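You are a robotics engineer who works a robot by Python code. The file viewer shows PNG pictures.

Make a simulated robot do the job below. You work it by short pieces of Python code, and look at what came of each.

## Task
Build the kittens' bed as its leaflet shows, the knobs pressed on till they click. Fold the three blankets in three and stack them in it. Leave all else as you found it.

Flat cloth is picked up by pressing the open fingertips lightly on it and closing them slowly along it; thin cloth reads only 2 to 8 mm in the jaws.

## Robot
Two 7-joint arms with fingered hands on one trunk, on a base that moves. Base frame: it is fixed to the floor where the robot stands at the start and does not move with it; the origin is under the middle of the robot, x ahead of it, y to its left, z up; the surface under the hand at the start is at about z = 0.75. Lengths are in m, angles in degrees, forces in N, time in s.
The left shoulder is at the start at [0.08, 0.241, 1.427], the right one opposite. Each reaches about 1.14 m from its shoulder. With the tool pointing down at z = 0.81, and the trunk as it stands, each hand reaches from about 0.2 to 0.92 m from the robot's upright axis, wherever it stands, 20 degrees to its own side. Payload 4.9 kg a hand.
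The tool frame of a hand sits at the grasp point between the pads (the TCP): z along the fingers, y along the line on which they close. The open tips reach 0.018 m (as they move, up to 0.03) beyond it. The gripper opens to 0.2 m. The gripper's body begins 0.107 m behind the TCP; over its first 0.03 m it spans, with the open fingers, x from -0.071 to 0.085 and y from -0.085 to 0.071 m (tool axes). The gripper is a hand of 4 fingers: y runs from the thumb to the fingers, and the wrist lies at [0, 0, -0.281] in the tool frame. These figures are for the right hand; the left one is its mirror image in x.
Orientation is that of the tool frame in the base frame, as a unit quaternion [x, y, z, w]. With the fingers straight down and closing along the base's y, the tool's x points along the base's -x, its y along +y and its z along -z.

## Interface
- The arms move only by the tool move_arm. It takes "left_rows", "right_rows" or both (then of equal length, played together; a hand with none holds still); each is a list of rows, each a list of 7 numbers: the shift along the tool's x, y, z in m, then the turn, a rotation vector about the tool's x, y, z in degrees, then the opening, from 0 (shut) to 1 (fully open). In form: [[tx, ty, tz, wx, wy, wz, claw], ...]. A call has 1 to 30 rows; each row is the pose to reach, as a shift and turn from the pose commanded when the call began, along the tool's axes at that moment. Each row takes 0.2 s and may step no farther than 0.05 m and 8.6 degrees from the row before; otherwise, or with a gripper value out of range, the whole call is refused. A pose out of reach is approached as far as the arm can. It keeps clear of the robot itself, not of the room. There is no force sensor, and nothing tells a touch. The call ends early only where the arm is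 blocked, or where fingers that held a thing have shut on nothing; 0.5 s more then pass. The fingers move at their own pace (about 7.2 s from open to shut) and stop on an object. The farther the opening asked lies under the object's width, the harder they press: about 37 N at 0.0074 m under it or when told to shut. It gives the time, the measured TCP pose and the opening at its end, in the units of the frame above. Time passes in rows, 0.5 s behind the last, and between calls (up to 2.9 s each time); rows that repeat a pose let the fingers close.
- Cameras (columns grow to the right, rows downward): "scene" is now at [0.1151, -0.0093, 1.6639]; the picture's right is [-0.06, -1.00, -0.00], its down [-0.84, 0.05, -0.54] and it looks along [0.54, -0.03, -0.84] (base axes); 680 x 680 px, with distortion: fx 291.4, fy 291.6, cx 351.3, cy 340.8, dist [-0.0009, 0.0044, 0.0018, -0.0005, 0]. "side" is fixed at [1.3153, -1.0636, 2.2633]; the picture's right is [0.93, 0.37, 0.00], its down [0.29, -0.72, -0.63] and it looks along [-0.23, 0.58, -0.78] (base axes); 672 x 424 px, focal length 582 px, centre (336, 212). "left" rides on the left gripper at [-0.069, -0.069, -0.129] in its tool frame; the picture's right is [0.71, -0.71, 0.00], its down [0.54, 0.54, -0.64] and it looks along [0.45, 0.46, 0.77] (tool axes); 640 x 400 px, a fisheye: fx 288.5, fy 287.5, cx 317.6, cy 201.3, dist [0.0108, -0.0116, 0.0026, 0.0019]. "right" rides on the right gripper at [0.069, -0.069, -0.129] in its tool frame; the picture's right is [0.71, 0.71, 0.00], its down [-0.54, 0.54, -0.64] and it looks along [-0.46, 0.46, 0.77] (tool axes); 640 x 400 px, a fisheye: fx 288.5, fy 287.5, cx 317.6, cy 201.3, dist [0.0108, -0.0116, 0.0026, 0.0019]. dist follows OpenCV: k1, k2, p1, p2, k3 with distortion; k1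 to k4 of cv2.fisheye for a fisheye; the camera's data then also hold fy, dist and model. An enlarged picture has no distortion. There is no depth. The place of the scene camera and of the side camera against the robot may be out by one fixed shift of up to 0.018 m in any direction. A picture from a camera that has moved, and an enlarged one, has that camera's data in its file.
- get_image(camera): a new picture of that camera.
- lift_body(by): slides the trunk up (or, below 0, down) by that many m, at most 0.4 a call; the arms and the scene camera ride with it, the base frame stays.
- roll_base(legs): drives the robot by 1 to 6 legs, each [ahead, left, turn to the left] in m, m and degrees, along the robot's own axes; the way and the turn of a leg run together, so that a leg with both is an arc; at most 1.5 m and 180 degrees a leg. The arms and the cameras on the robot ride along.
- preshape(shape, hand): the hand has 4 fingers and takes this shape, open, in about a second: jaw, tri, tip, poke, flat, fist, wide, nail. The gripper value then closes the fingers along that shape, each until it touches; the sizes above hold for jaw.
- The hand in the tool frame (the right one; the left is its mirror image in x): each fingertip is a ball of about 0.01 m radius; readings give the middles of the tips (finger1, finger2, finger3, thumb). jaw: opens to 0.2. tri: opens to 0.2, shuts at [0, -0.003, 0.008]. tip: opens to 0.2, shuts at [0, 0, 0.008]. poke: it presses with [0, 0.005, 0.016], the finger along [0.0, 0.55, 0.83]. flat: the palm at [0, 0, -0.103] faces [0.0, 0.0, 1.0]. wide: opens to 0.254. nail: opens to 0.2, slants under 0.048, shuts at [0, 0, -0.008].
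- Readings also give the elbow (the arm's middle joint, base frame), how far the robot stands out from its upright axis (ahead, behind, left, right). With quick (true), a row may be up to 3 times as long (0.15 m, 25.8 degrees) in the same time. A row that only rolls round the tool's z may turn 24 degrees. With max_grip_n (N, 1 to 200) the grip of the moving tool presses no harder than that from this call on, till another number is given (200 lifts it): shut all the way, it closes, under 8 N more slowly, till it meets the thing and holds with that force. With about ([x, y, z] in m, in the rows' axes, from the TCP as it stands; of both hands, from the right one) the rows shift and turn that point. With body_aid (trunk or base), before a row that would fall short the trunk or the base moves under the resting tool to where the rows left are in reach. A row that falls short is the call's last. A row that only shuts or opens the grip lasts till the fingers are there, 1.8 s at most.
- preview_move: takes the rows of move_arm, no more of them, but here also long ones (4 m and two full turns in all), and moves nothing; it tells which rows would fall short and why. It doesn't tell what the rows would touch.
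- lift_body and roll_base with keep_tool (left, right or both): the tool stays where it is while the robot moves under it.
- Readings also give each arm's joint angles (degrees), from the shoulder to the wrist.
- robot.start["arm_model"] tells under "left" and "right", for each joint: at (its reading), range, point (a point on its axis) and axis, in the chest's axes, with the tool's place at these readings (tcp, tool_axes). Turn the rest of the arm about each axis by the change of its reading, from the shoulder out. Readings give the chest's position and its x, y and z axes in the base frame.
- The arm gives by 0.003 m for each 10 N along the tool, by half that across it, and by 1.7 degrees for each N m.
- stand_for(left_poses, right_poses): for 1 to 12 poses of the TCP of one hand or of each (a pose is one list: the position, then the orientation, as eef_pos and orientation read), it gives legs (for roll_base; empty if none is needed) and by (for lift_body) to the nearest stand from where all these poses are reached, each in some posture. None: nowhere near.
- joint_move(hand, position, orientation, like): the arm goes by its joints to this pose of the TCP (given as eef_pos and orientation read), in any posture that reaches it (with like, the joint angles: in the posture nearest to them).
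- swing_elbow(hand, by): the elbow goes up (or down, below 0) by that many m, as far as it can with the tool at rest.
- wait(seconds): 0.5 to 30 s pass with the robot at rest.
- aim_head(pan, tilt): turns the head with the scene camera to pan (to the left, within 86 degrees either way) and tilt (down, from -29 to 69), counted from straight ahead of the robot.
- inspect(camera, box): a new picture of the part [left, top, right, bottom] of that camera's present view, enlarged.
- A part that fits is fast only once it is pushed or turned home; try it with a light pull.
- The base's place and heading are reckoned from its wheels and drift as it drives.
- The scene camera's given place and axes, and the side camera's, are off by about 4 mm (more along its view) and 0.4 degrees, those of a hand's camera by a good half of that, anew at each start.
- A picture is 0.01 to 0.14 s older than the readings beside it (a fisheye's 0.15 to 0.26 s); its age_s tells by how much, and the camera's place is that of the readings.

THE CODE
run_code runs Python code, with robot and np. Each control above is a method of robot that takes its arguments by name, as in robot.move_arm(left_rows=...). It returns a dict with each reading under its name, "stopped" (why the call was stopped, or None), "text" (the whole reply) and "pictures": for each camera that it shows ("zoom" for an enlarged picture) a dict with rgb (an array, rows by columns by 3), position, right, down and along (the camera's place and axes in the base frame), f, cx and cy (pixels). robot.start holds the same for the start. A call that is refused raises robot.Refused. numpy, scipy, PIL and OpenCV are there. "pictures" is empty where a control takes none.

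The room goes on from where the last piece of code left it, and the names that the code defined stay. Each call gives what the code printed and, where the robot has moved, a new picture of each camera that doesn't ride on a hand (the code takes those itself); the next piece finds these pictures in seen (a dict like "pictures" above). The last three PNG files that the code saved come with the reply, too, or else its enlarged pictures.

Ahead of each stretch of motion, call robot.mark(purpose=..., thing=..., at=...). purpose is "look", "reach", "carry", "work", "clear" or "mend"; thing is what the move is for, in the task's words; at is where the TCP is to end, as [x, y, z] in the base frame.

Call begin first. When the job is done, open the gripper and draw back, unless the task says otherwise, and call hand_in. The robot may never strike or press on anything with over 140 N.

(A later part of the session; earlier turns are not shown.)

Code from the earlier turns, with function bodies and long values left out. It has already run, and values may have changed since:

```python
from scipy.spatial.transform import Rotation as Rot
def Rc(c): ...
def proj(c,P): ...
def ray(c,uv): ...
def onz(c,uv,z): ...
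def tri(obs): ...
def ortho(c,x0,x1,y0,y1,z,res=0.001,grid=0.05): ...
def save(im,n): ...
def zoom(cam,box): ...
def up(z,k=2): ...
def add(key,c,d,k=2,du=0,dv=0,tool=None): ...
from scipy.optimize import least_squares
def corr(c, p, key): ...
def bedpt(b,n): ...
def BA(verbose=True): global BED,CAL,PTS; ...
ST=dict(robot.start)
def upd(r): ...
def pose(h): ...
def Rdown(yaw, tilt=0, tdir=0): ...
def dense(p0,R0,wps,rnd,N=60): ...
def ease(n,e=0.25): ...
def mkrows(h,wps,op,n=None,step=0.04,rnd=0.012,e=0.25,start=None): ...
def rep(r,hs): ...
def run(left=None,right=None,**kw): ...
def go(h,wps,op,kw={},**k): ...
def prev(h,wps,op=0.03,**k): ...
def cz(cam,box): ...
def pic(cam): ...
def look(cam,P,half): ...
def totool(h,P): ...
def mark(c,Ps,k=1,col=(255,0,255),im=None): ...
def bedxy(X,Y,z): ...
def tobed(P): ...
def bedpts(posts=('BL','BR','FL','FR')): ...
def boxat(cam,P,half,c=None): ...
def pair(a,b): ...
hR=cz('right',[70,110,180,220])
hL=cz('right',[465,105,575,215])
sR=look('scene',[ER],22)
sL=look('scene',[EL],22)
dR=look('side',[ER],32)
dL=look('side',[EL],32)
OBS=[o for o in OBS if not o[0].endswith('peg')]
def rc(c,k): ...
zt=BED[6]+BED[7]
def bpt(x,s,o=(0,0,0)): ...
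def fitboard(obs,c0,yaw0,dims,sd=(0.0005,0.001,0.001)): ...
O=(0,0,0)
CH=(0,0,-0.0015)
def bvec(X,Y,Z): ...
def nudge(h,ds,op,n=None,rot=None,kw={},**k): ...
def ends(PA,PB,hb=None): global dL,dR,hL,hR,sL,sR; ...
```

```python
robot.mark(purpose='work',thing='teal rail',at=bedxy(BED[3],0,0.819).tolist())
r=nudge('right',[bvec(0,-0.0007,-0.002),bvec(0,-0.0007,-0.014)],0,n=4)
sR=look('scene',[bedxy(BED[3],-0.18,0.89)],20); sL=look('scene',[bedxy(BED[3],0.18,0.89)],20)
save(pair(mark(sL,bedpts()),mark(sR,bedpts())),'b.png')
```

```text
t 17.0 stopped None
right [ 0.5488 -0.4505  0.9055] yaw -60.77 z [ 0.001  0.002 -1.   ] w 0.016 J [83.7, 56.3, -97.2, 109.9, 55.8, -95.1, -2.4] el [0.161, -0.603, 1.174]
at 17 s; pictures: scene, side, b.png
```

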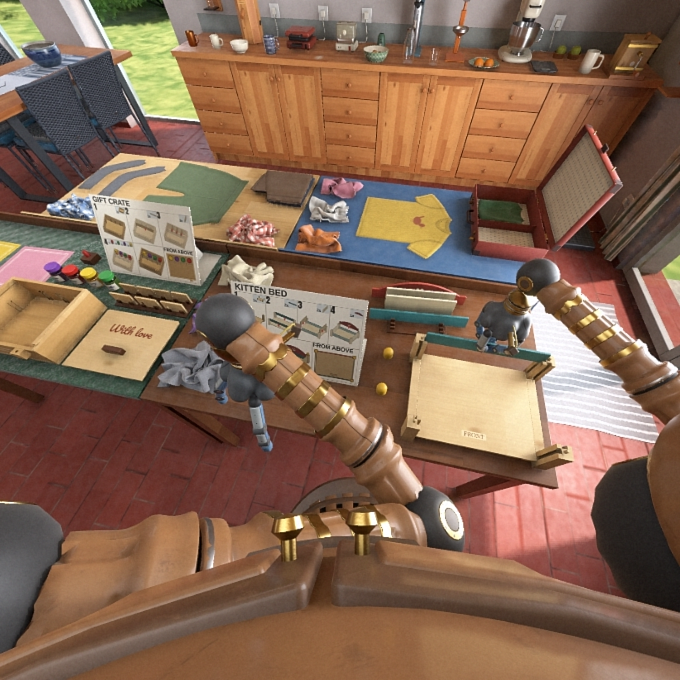

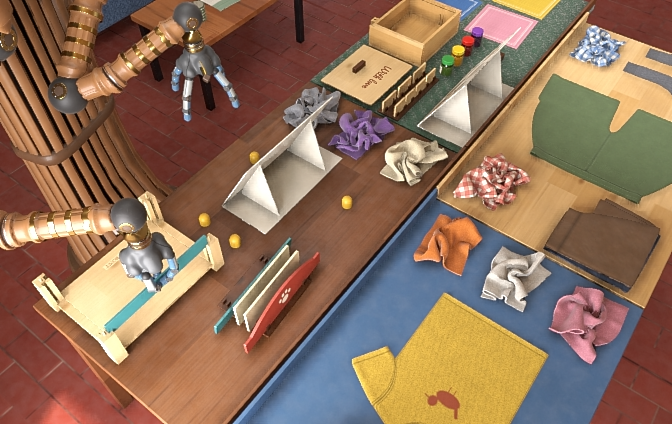

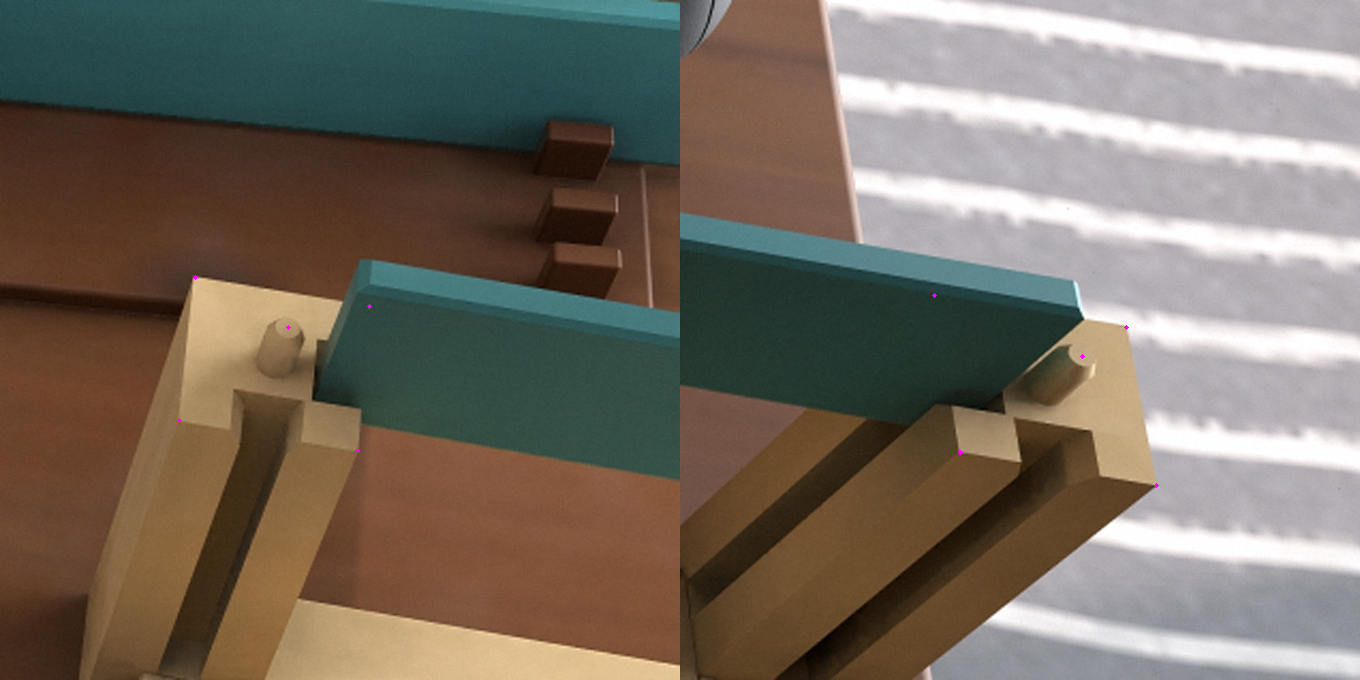

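```python
r=nudge('right',[bvec(-0.0005,0.0003,-0.0875)],0,n=10,rot=bvec(-0.6,0,0))
r=run(right=[[0,0,0,0,0,0,0.032/0.2]])
sR=look('scene',[bedxy(BED[3],-0.18,0.83)],26); sL=look('scene',[bedxy(BED[3],0.18,0.83)],26)
save(pair(mark(sL,bedpts()),mark(sR,bedpts())),'b.png')
z=look('side',[bedxy(0.6*0+0.33,0.05,0.8)],75); save(mark(z,[PTS[k] for k in PTS],2),'c.png')
z2=look('scene',[PTS['C1L'],PTS['C1R'],PTS['T2L'],PTS['T2R']],56); save(mark(z2,[PTS[k] for k in PTS],2)[250:1100],'a.png')
```

```text
t 19.5 stopped None
right [ 0.5484 -0.4501  0.8206] yaw -60.51 z [-0.001 -0.006 -1.   ] w 0.0157 J [83.8, 52.6, -103.0, 102.6, 50.2, -87.7, -5.5] el [0.157, -0.584, 1.147]
t 20.8 stopped None
right [ 0.5482 -0.4506  0.8175] yaw -60.57 z [-0.002 -0.011 -1.   ] w 0.0336 J [83.9, 52.4, -103.3, 102.5, 49.8, -87.6, -5.2] el [0.157, -0.583, 1.146]
at 21 s; pictures: scene, side, b.png, c.png, a.png
```

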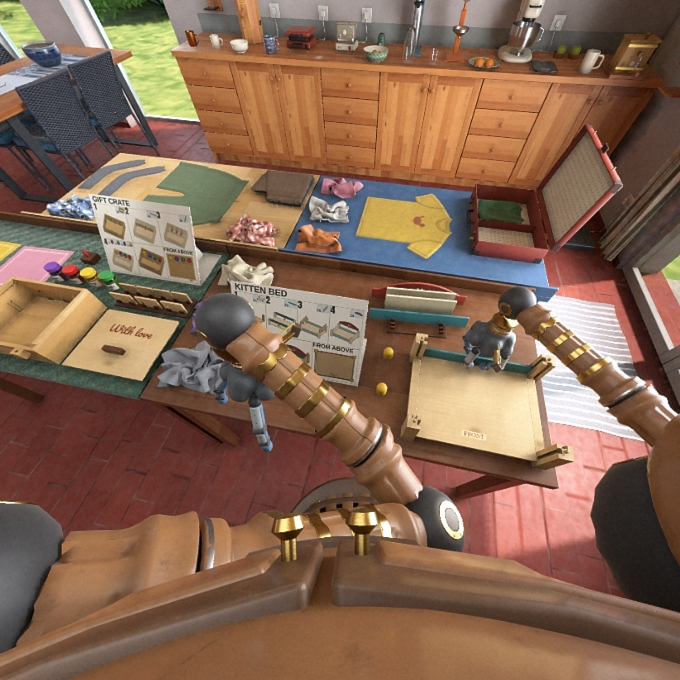

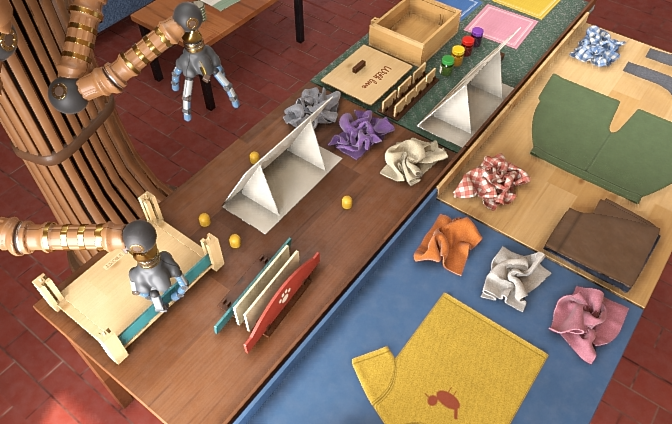

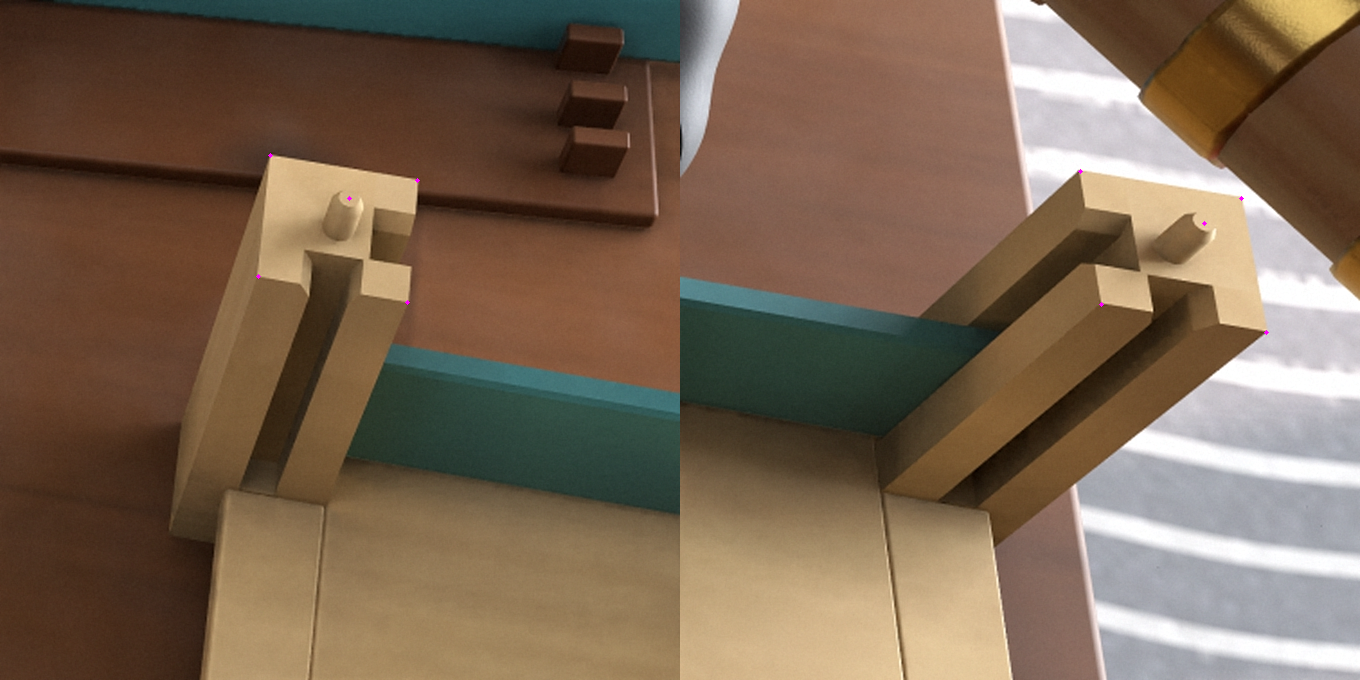

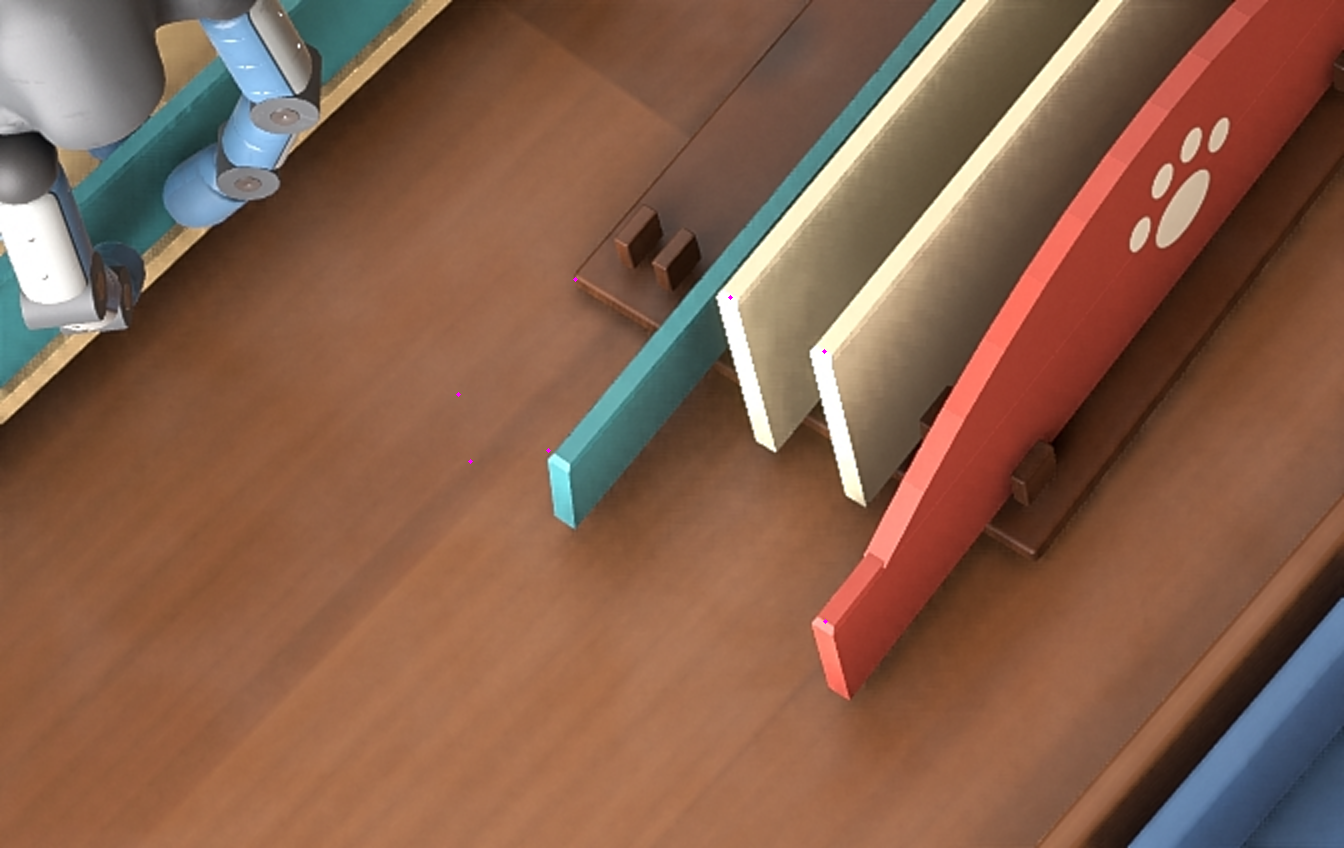

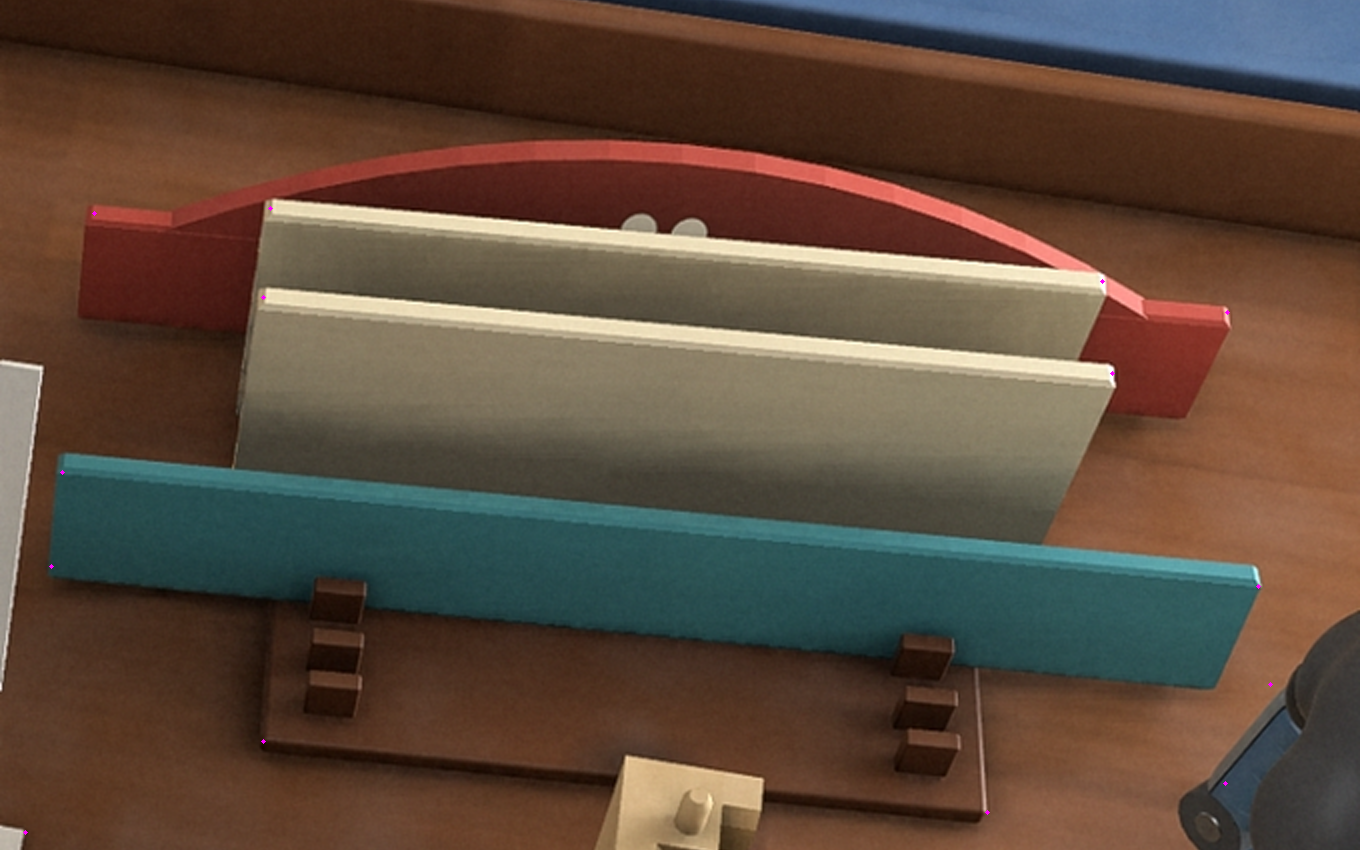

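```python
# kinematic model
AM=robot.start['arm_model']
def fk(h,q,chest=None):
    m=AM[h]; T=np.eye(4); pts=[]
    for i in range(7):
        a=np.array(m['axis'][i]);a=a/np.linalg.norm(a);p=np.array(m['point'][i])
        pts.append(T[:3,:3]@p+T[:3,3])
        Rr=Rot.from_rotvec(a*np.radians(q[i]-m['at'][i])).as_matrix();M=np.eye(4);M[:3,:3]=Rr;M[:3,3]=p-Rr@p;T=T@M
    P=T[:3,:3]@np.array(m['tcp'])+T[:3,3];Rm=T[:3,:3]@np.array(m['tool_axes']).T
    cp,ca=chest or (np.array(ST['chest position']),np.array(ST['chest axes']))
    return cp+ca.T@P,Rot.from_matrix(ca.T@Rm),[cp+ca.T@x for x in pts]
def ik(h,p,R,q0,chest=None,w=0.002):
    lo,hi=np.array(AM[h]['range']).T; q0=np.clip(q0,lo+1,hi-1)
    def res(q):
        P,Q,_=fk(h,q,chest); return np.concatenate([(P-p)*100,(Q*R.inv()).as_rotvec()*30,(q-q0)*w])
    s=least_squares(res,q0,bounds=(lo,hi)); return s.x.round(0),round(float(np.linalg.norm(s.fun[:6])),2)
print(fk('right',ST['right_joint angles'])[0],ST['right_eef_pos'])
T2c=(PTS['T2L']+PTS['T2R'])/2; d=PTS['T2L']-PTS['T2R']; ang=np.degrees(np.arctan2(d[1],d[0])); nr=np.array([np.sin(np.radians(ang)),-np.cos(np.radians(ang)),0]); print(T2c,ang)
byaw=np.degrees(BED[2])
for dy in(180,90,-90):
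    q=np.array(ST['right_joint angles']);q[6]-=dy*0.9
    print(dy)
    q,e=ik('right',T2c+[0,0,-0.007],Rdown(ang-135+dy,25,ang-90),q);print(q,e)
    for tl in(25,0):
        for z in(0.94,0.82):
            q1,e=ik('right',bedxy(-BED[3],0,z),Rdown(byaw-45+dy,tl,byaw),q);print('  ',tl,z,q1,e,fk('right',q1)[2][3].round(2))
q=np.array(ST['right_joint angles']);q[6]=165
print(ik('right',T2c+[0,0,-0.007],Rdown(ang-135+180,25,ang-90),q))
```

```text
[ 0.54533163 -0.44830973  0.82015639] [0.5482, -0.4506, 0.8175]
[ 0.75206458 -0.2993776   0.80279585] 79.46878072066444
180
[  57.   51. -101.   89.   30.  -66. -170.] 0.0
   25 0.94 [ 107.   85. -147.  147.   13.  -58. -145.] 5.23 [-0.03 -0.67  1.35]
   25 0.82 [ 107.   72. -147.  139.   15.  -67. -152.] 5.23 [-0.02 -0.64  1.25]
   0 0.94 [ 103.   79. -128.  147.   52.  -80. -159.] 0.11 [ 0.01 -0.67  1.32]
   0 0.82 [  99.   74. -141.  134.   40.  -70. -158.] 0.0 [ 0.04 -0.66  1.27]
90
[ 57.  49. -99.  89.  29. -67. -82.] 0.0
   25 0.94 [ 107.   85. -147.  147.   13.  -58.  -55.] 5.23 [-0.03 -0.67  1.35]
   25 0.82 [ 107.   72. -147.  139.   15.  -67.  -62.] 5.24 [-0.02 -0.64  1.25]
   0 0.94 [ 105.   77. -128.  147.   51.  -82.  -70.] 0.12 [-0.   -0.66  1.3 ]
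   0 0.82 [ 101.   73. -141.  134.   40.  -71.  -69.] 0.0 [ 0.02 -0.66  1.26]
-90
[ 58.  45. -95.  89.  26. -69.  94.] 0.0
   25 0.94 [ 107.   85. -147.  147.   13.  -58.  125.] 5.23 [-0.03 -0.67  1.35]
   25 0.82 [ 107.   72. -147.  139.   15.  -67.  118.] 5.23 [-0.02 -0.64  1.25]
   0 0.94 [ 107.   74. -127.  147.   51.  -85.  107.] 0.11 [-0.01 -0.66  1.28]
   0 0.82 [ 104.   70. -140.  134.   39.  -74.  108.] 0.0 [ 0.01 -0.64  1.24]
(array([ 57.,  34., -81.,  89.,  18., -74., 172.]), 0.0)
at 21 s; pictures: none, as the robot has not moved
```

```python
def chest(dz=0,dx=0,dy=0,yaw=0): return (np.array(ST['chest position'])+[dx,dy,dz],np.array(ST['chest axes'])@Rot.from_euler('z',yaw,degrees=True).as_matrix().T)
q=np.array([57,51,-101,89,30,-66,0.])
for dz in(0,0.1,0.2):
  for z in(0.94,0.82):
    q1,e=ik('right',bedxy(-BED[3],0,z),Rdown(byaw-45,25,byaw+180),q,chest(dz));print('away',dz,z,q1,e)
q=np.array([57,51,-101,89,30,-66,-82.])
for dz in(0.1,0.15,0.2,0.25):
  for z in(0.94,0.82):
    q1,e=ik('right',bedxy(-BED[3],0,z),Rdown(byaw-45+90,25,byaw),q,chest(dz));print('toward',dz,z,q1,e,fk('right',q1,chest(dz))[2][3].round(2))
for dz in(0,0.05,0.1,0.15,0.2):
    print('rack',dz,ik('right',T2c+[0,0,-0.007],Rdown(ang-135+90,25,ang-90),q,chest(dz)),ik('right',[0.823,-0.312,0.85],Rdown(ang-135,5,ang-90),q*[1,1,1,1,1,1,0],chest(dz)),ik('right',[0.858,-0.319,0.855],Rdown(ang-135,0,ang-90),q*[1,1,1,1,1,1,0],chest(dz)))
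```

```text
away 0 0.94 [  94.   73. -118.  131.   80.  -95.   13.] 0.0
away 0 0.82 [  93.   66. -128.  119.   69.  -88.    8.] 0.0
away 0.1 0.94 [  93.   67. -127.  122.   71.  -89.    9.] 0.0
away 0.1 0.82 [  92.   59. -133.  107.   64.  -82.    3.] 0.0
away 0.2 0.94 [  92.   61. -132.  109.   65.  -83.    4.] 0.0
away 0.2 0.82 [  90.   51. -135.   91.   60.  -76.   -4.] 0.0
toward 0.1 0.94 [ 107.   74. -147.  142.   14.  -67.  -61.] 4.65 [-0.02 -0.65  1.37]
toward 0.1 0.82 [ 107.   63. -147.  124.   17.  -62.  -70.] 7.74 [-0.01 -0.61  1.29]
toward 0.15 0.94 [ 107.   70. -147.  135.   15.  -65.  -64.] 6.06 [-0.02 -0.64  1.39]
toward 0.15 0.82 [ 107.   58. -147.  115.   17.  -58.  -73.] 8.67 [-0.   -0.59  1.31]
toward 0.2 0.94 [ 107.   65. -147.  127.   17.  -63.  -68.] 7.3 [-0.01 -0.62  1.41]
toward 0.2 0.82 [ 107.   53. -147.  106.   17.  -54.  -77.] 9.29 [ 0.   -0.57  1.33]
toward 0.25 0.94 [ 107.   60. -147.  119.   17.  -60.  -72.] 8.33 [-0.01 -0.6   1.42]
toward 0.25 0.82 [ 107.   48. -147.   96.   17.  -48.  -80.] 9.53 [ 0.01 -0.54  1.35]
rack 0 (array([  57.,   50., -100.,   89.,   30.,  -66.,  -80.]), 0.0) (array([ 37.,  60., -83.,  62.,  57., -78.,  -9.]), 0.0) (array([ 26.,  64., -77.,  41.,  63., -78., -20.]), 0.0)
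rack 0.05 (array([  55.,   48., -101.,   82.,   28.,  -61.,  -81.]), 0.0) (array([ 34.,  58., -83.,  55.,  57., -73., -12.]), 0.0) (array([ 20.,  62., -75.,  29.,  63., -73., -26.]), 0.0)
rack 0.1 (array([  53.,   45., -101.,   75.,   26.,  -55.,  -81.]), 0.0) (array([ 30.,  56., -82.,  46.,  57., -67., -15.]), 0.0) (array([ 11.,  61., -69.,  11.,  64., -65., -34.]), 0.83)
rack 0.15 (array([  49.,   43., -101.,   66.,   26.,  -49.,  -81.]), 0.0) (array([ 23.,  54., -79.,  32.,  59., -61., -22.]), 0.0) (array([ 11.,  58., -67.,  11.,  61., -60., -34.]), 2.67)
rack 0.2 (array([ 43.,  41., -99.,  55.,  26., -41., -81.]), 0.0) (array([ 11.,  53., -72.,  11.,  63., -52., -33.]), 1.06) (array([ 12.,  55., -73.,  11.,  66., -54., -34.]), 4.75)
at 21 s; pictures: none, as the robot has not moved
```

```python
g2=T2c-0.001*nr; g2[2]=0.7955
RG2=Rdown(ang-135+180,25,ang-90)
p,R=pose('right')
w=[(p+[0,0,0.035],Rdown(-60)),([0.59,-0.42,0.90],Rdown(0,5,ang-90)),([0.67,-0.36,0.925],Rdown(60,14,ang-90)),(g2+[-0.004,0,0.095],Rdown(115,24,ang-90)),(g2+[0,0,0.06],RG2)]
rows=mkrows('right',w,0.034,n=30,e=0.1,rnd=0.012)
print(robot.preview_move(right_rows=rows)['text'])
A=np.array(rows);print(np.linalg.norm(np.diff(A[:,:3],axis=0),axis=1).max(),max(np.degrees((Rot.from_rotvec(A[i+1,3:6],degrees=True)*Rot.from_rotvec(A[i,3:6],degrees=True).inv()).magnitude()) for i in range(29)))
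```

```text
every row is in reach
right fingertips at the last pose, as now bent (base frame): [[0.767, -0.321, 0.855], [0.734, -0.315, 0.84], [0.741, -0.279, 0.84], [0.774, -0.285, 0.855]]
0.01740340196628234 7.163199431449491
at 21 s; pictures: scene, side
```

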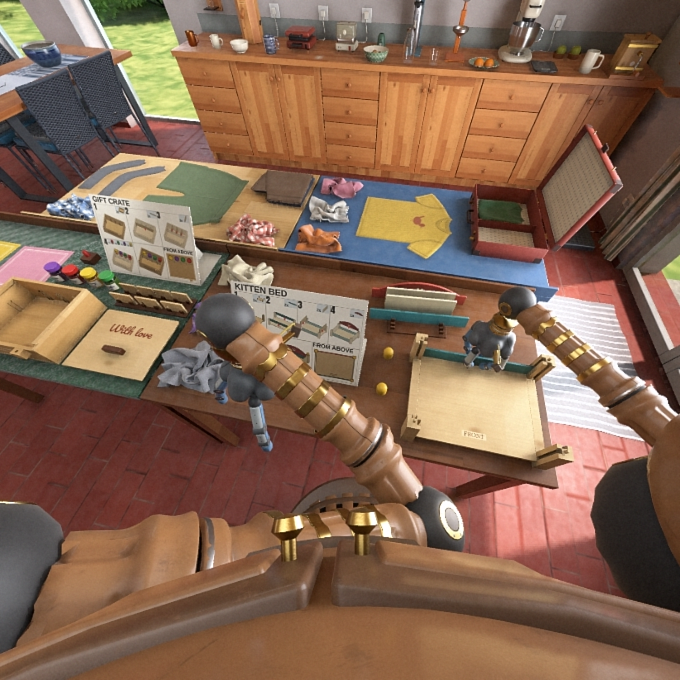

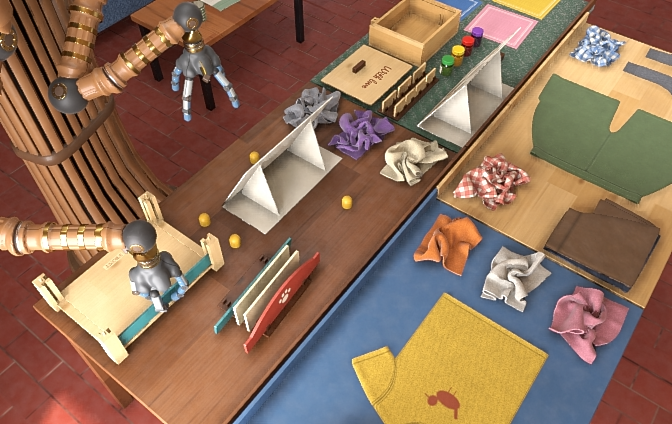

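```python
robot.mark(purpose='reach',thing='second teal rail',at=g2.tolist())
r=run(right=rows)
c=pic('right'); save(mark(c,[PTS[k] for k in PTS],2),'a.png')
z=look('side',[g2+[0,0,0.06]],50); save(mark(z,[PTS[k] for k in PTS],2),'b.png')
```

```text
t 27.2 stopped None
right [ 0.7507 -0.2993  0.8554] yaw 127.10 z [ 0.411 -0.08  -0.908] w 0.0353 J [47.5, 80.8, -122.6, 96.4, 46.2, -52.6, -142.2] el [0.401, -0.54, 1.334]
at 27 s; pictures: scene, side, a.png, b.png
```

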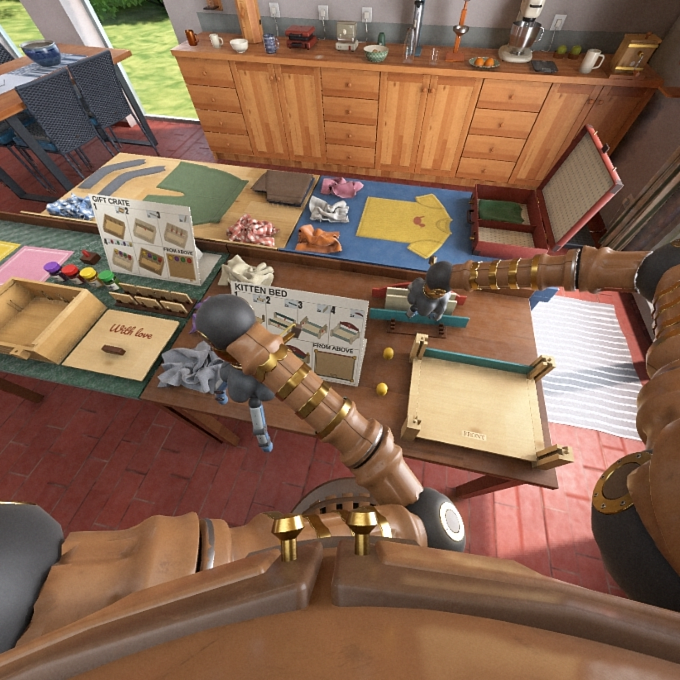

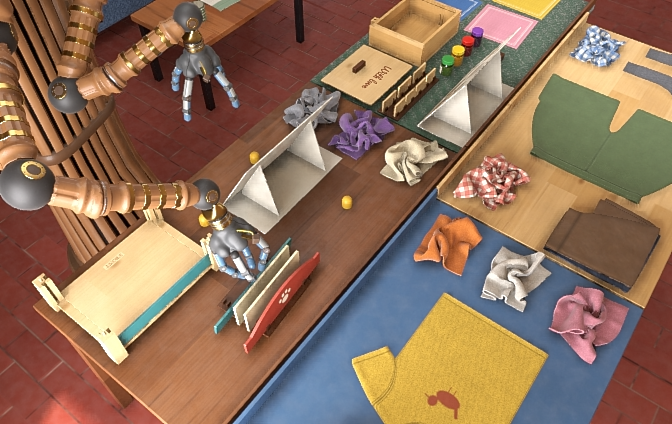

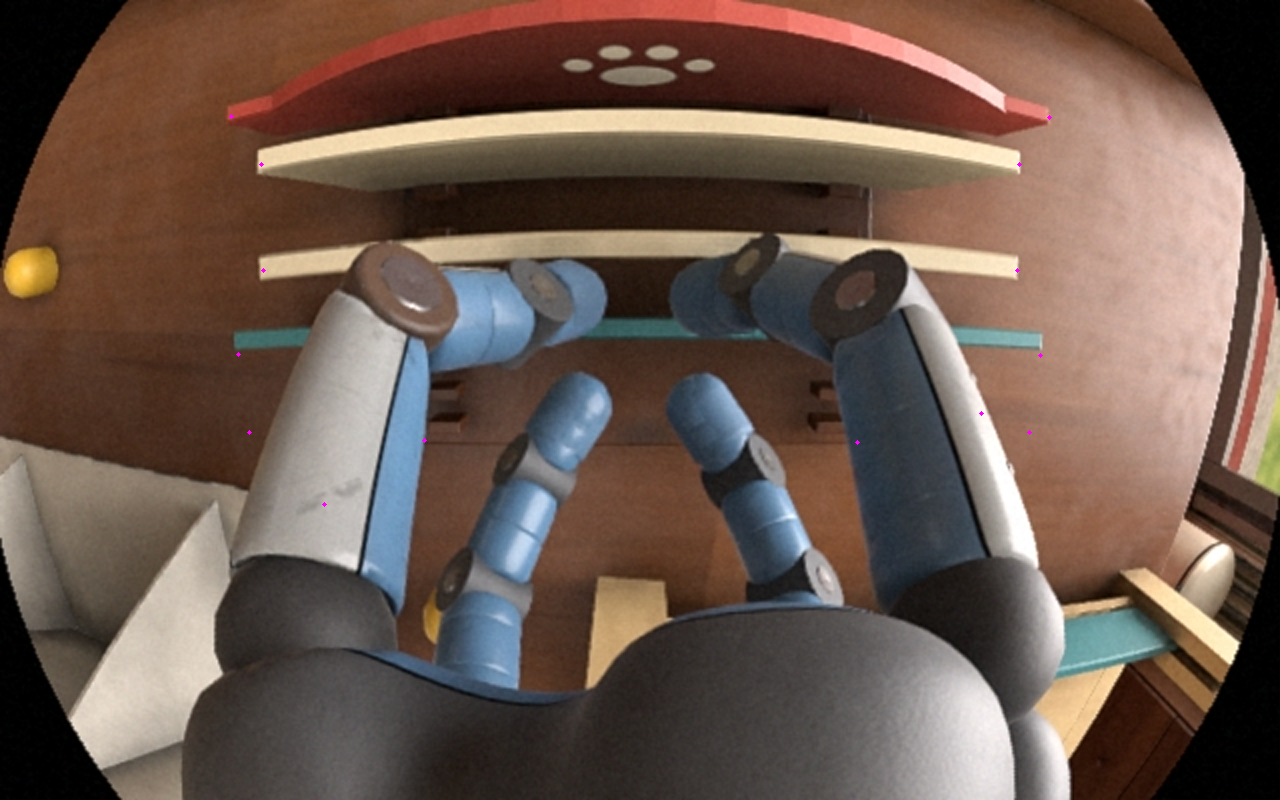

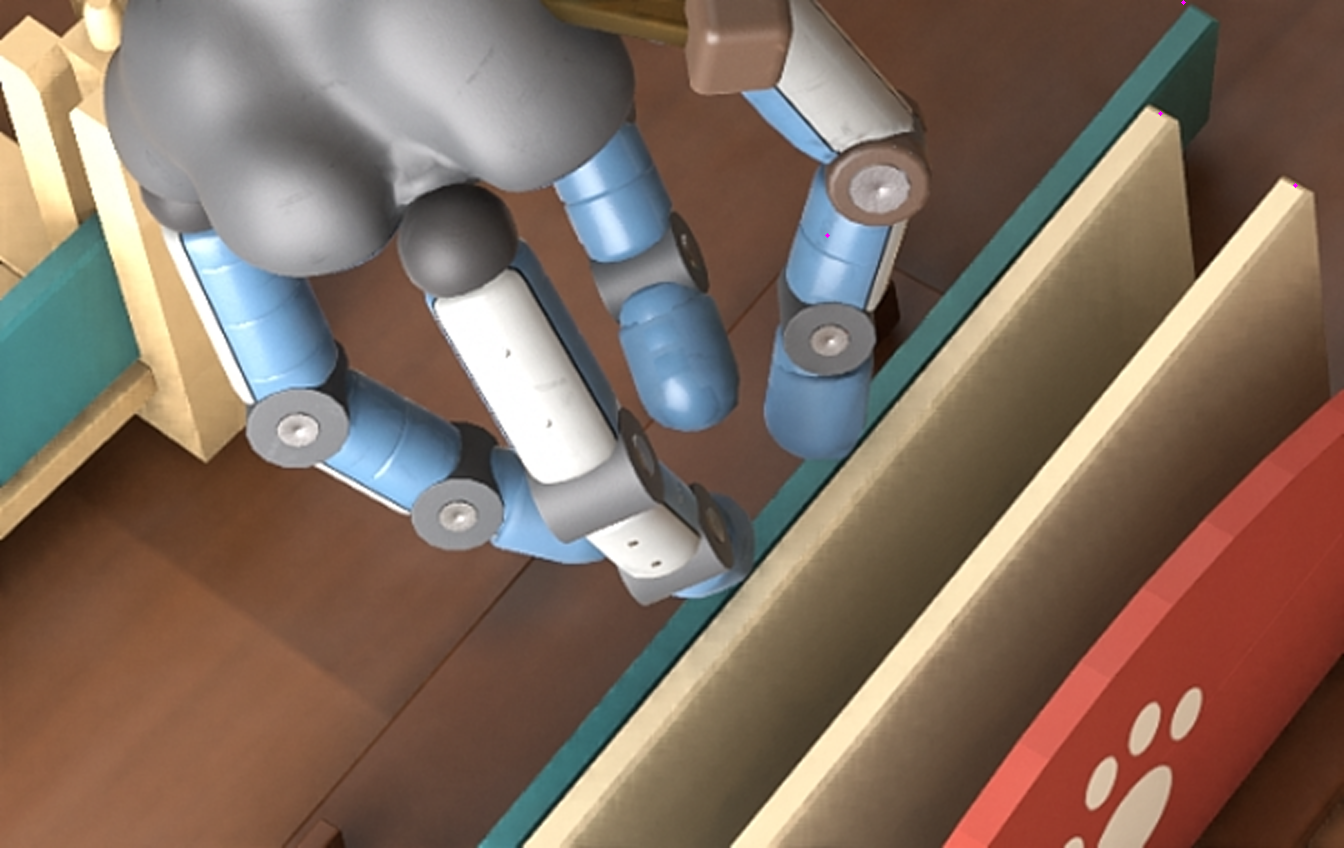

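```python
add('right',c['raw'],dict(C1L=(261,267),C1R=(1019,266),C2L=(259,161),C2R=(1020,161),RL=(229,113),RR=(1050,114)))
r=go('right',[(g2,RG2)],0.032,n=7)
print(r['right_fingertips'])
c=pic('right'); save(mark(c,[PTS[k] for k in PTS],2),'a.png')
z=look('side',[g2+[0,0,0.04]],50); save(mark(z,[PTS[k] for k in PTS],2),'b.png')
```

```text
t 28.9 stopped None
right [ 0.7517 -0.2985  0.7951] yaw 127.12 z [ 0.416 -0.078 -0.906] w 0.0314 J [45.9, 75.4, -124.9, 89.9, 41.9, -49.3, -141.6] el [0.402, -0.524, 1.291]
[[0.0249, 0.0004, 0.0079], [0.0002, 0.026, 0.0082], [-0.0253, -0.0003, 0.0082], [0.0002, -0.0259, 0.0073]]
at 29 s; pictures: scene, side, a.png, b.png
```

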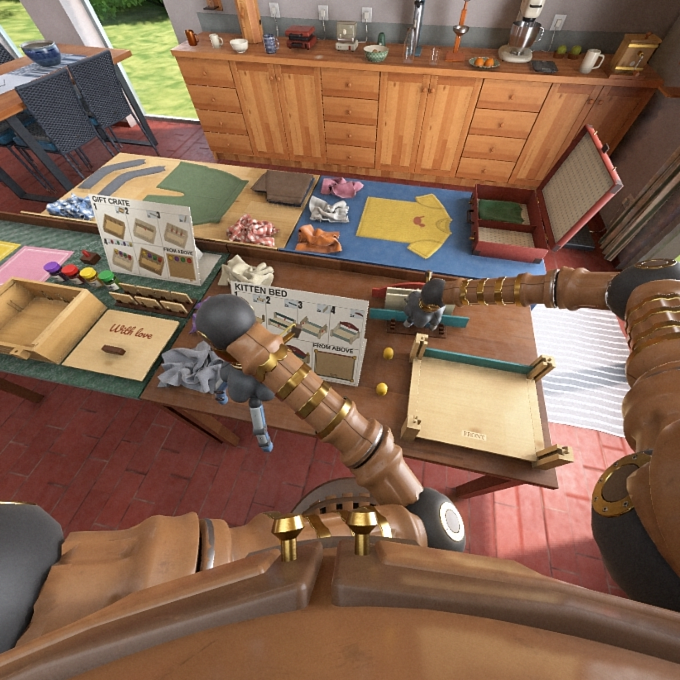

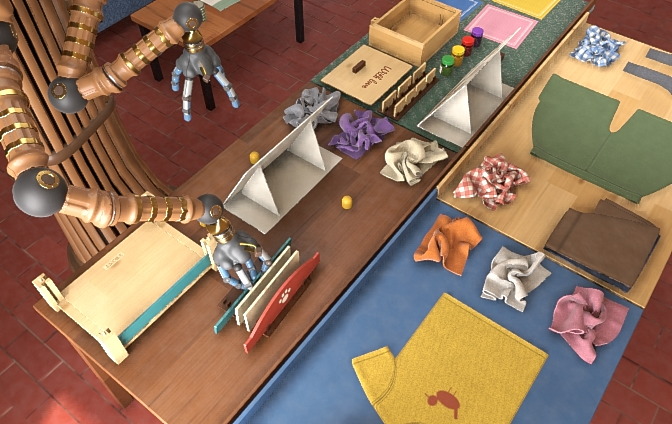

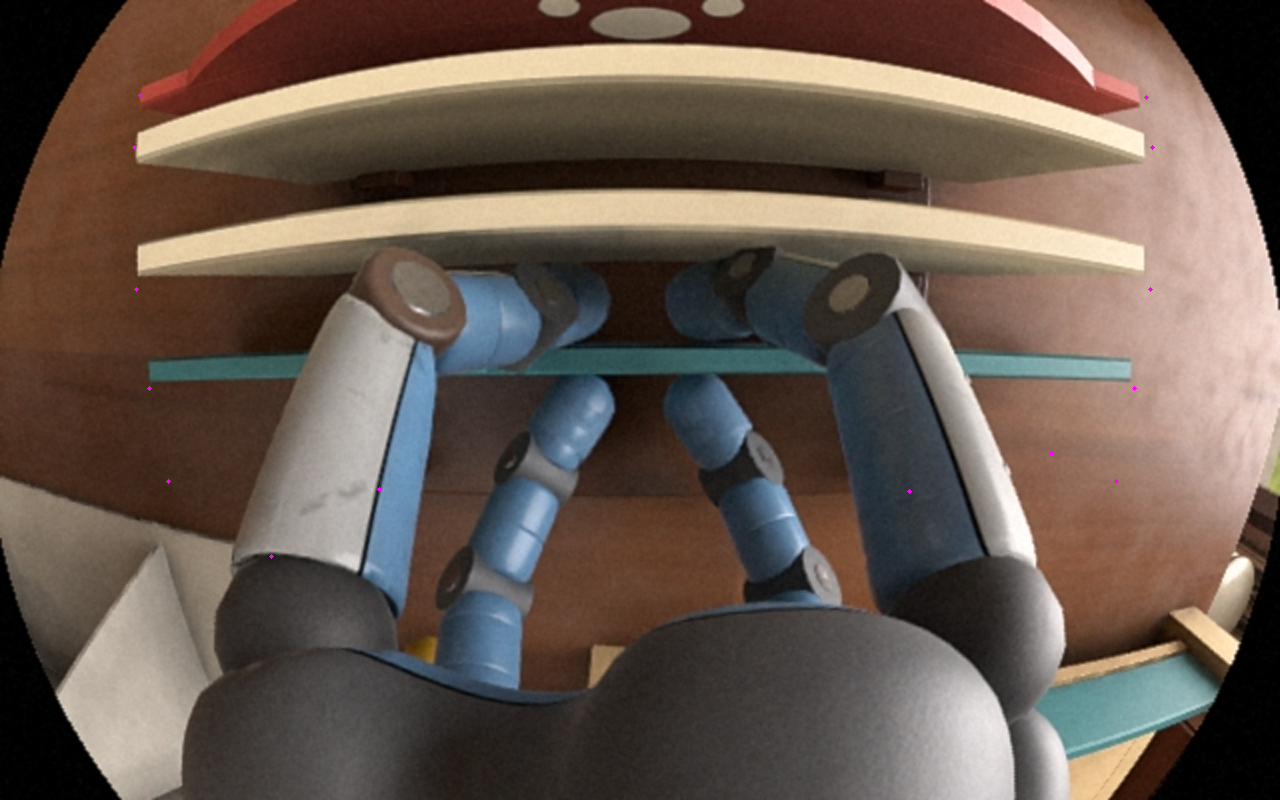

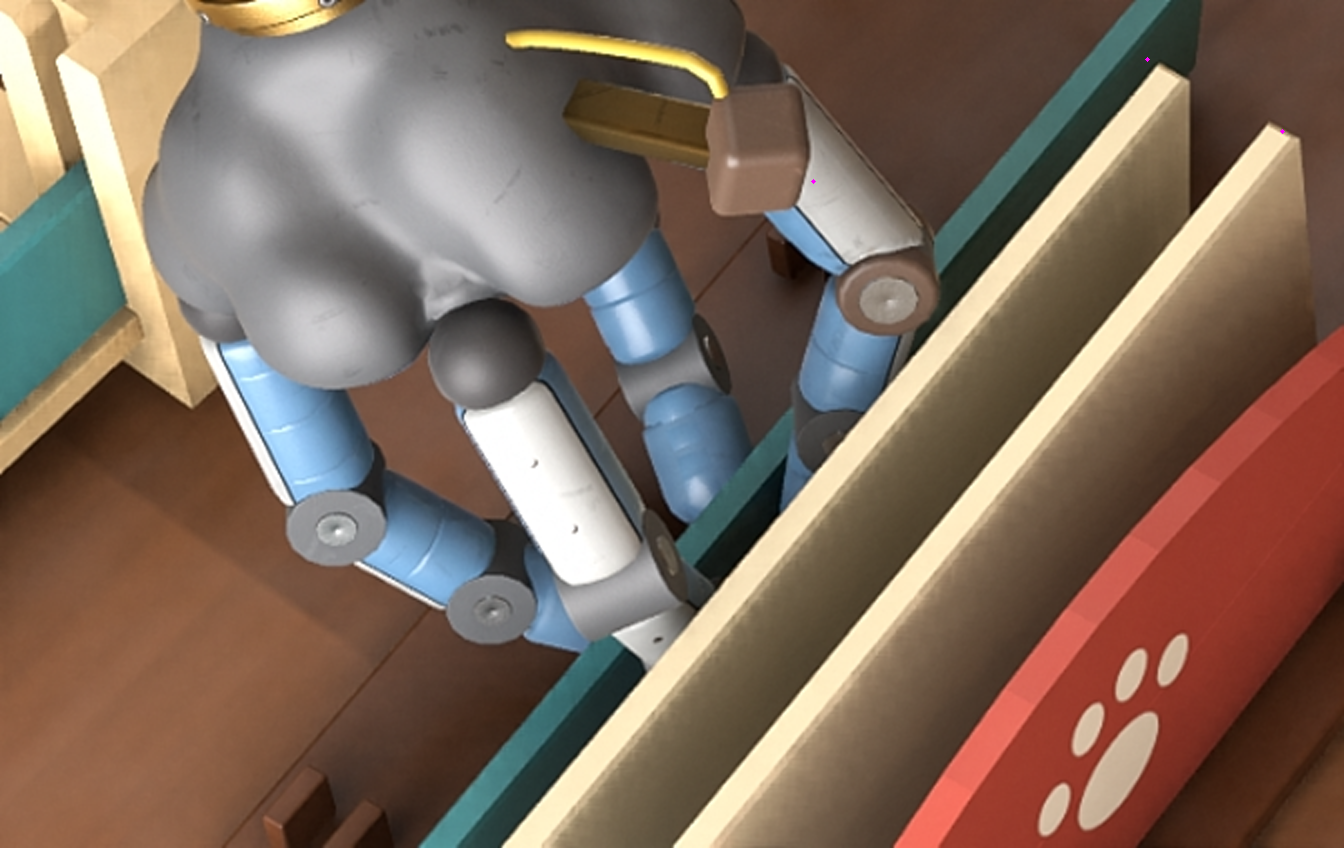

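```python
r=run(right=[[0,0,0,0,0,0,0]],max_grip_n=25); print(r['right_fingertips'])
robot.mark(purpose='carry',thing='second teal rail',at=bedxy(-BED[3],0,0.815).tolist())
p,R=pose('right')
r=go('right',[(p+[0,0,0.04]-0.002*nr,R),(p+[0,0,0.12]-0.02*nr,R)],0,n=7); print(r['right_fingertips'])
p,R=pose('right'); tl=np.array([-nr[1],nr[0],0])
EA=p-0.18*tl+[0,0,-0.015];EB=p+0.18*tl+[0,0,-0.015]
ends(EA,EB)
```

```text
t 30.8 stopped None
right [ 0.7516 -0.2991  0.7946] yaw 126.93 z [ 0.407 -0.076 -0.91 ] w 0.0134 J [45.8, 75.6, -124.9, 89.7, 42.8, -49.1, -142.2] el [0.402, -0.523, 1.293]
[[0.0108, -0.0002, 0.0076], [-0.0057, 0.0171, 0.0045], [-0.0162, 0.0058, 0.0046], [0.0008, -0.0098, 0.0067]]
t 33.0 stopped None
right [ 0.7301 -0.2953  0.9154] yaw 127.32 z [ 0.409 -0.071 -0.91 ] w 0.0132 J [50.4, 86.2, -120.5, 105.3, 48.9, -56.0, -140.7] el [0.391, -0.561, 1.376]
[[0.0108, -0.0002, 0.0076], [-0.0058, 0.0167, 0.0039], [-0.0162, 0.0058, 0.0046], [0.0003, -0.0101, 0.0054]]
at 33 s; pictures: scene, side, a.png, b.png, c.png
```

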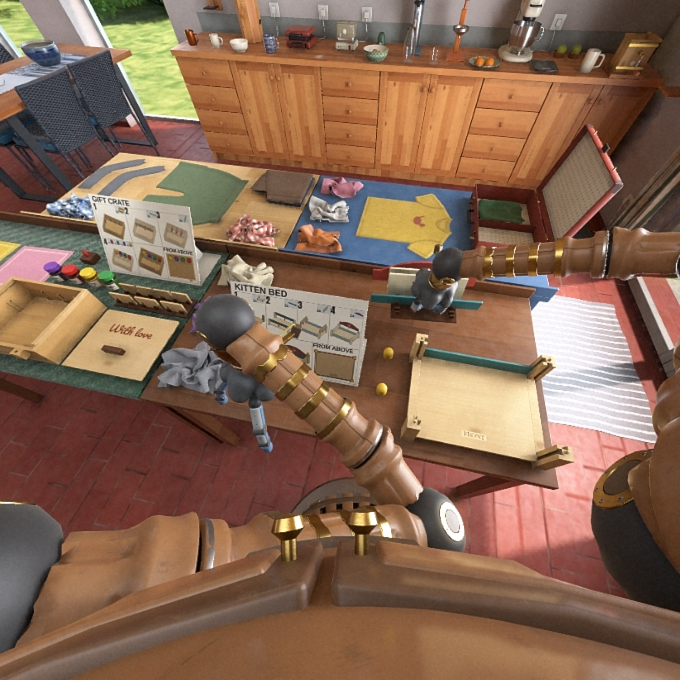

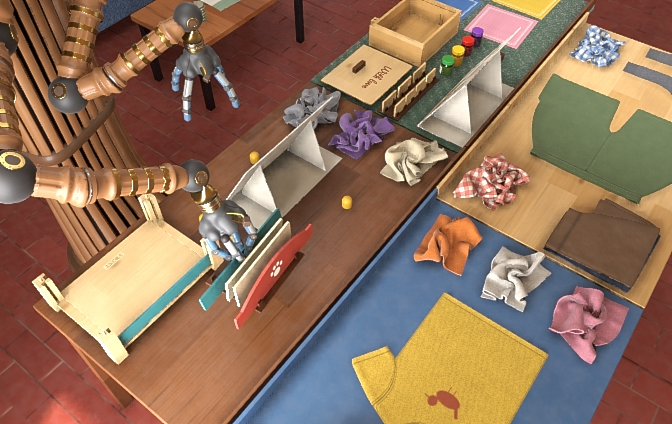

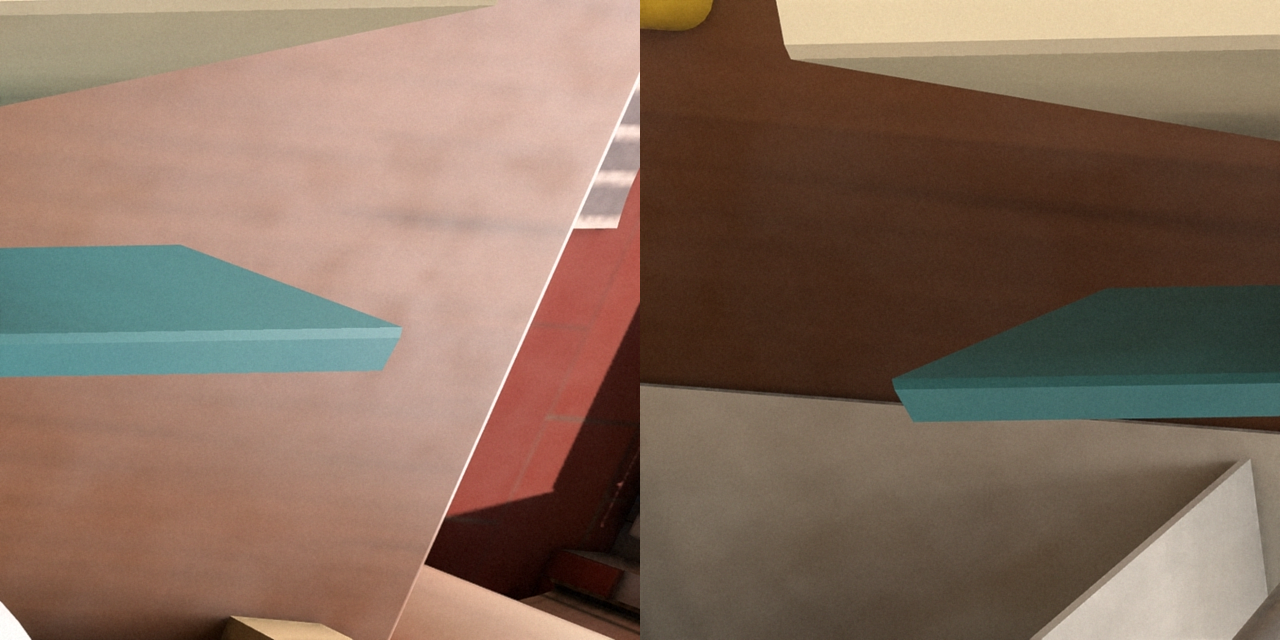

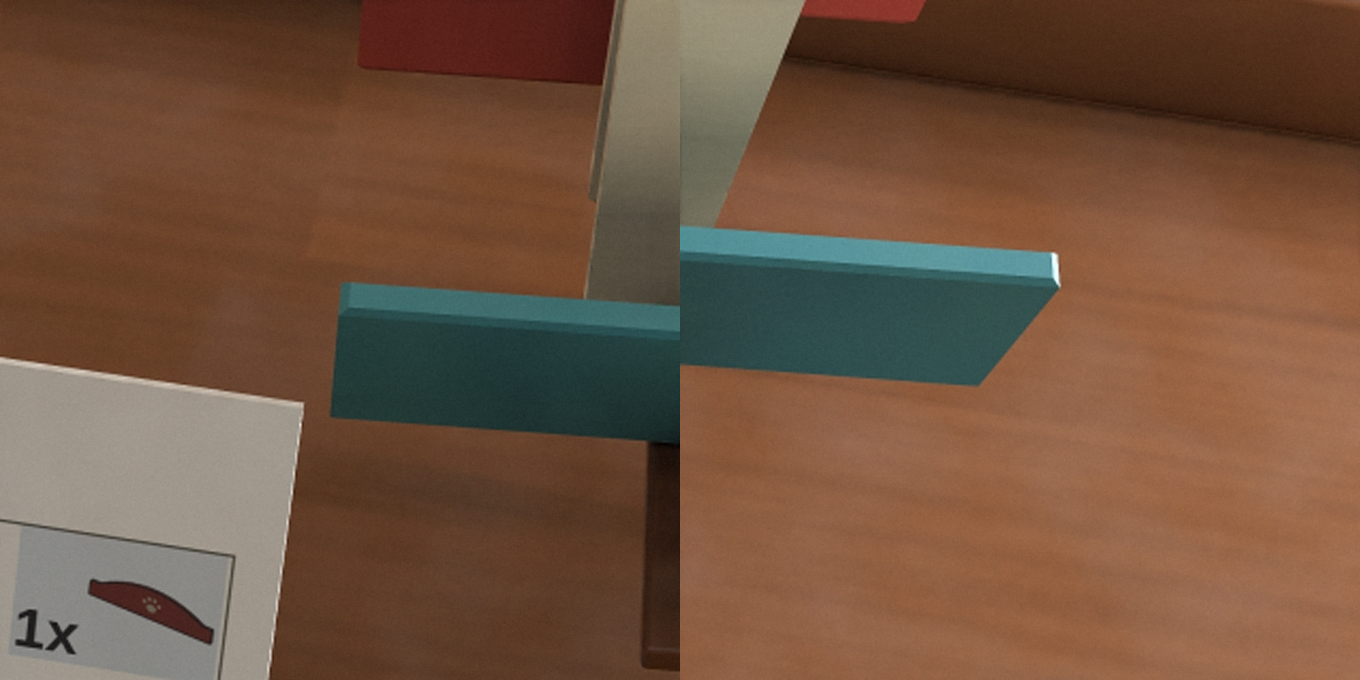

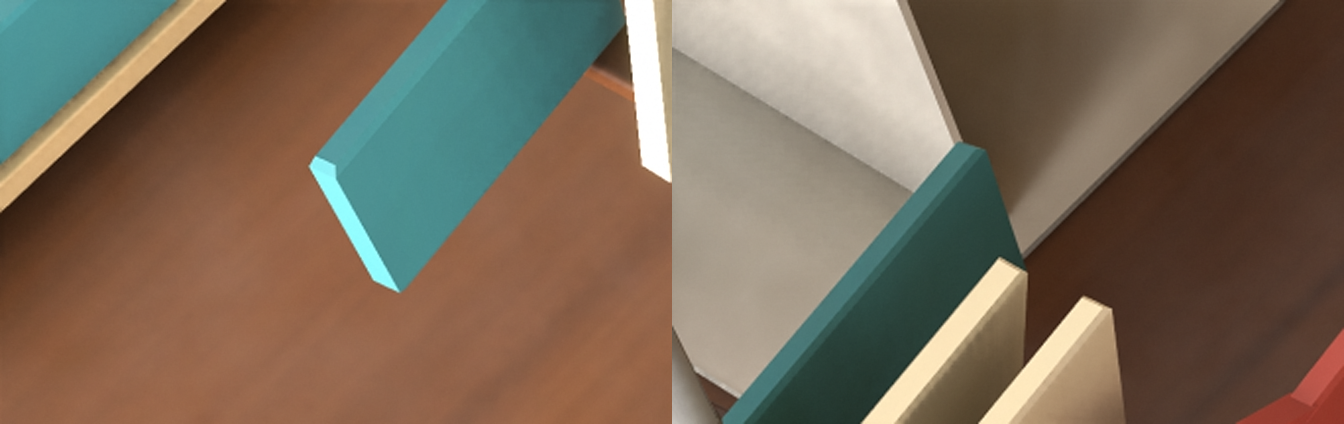

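```python
z=cz('side',[180,200,340,360]); save(mark(z,[PTS[k] for k in PTS],2),'a.png')
z2=cz('scene',[362,235,492,365]); save(mark(z2,[PTS[k] for k in PTS],2),'b.png')
c=pic('right'); save(mark(c,[PTS[k] for k in PTS],2),'c.png')
```

```text
at 33 s; pictures: a.png, b.png, c.png
```

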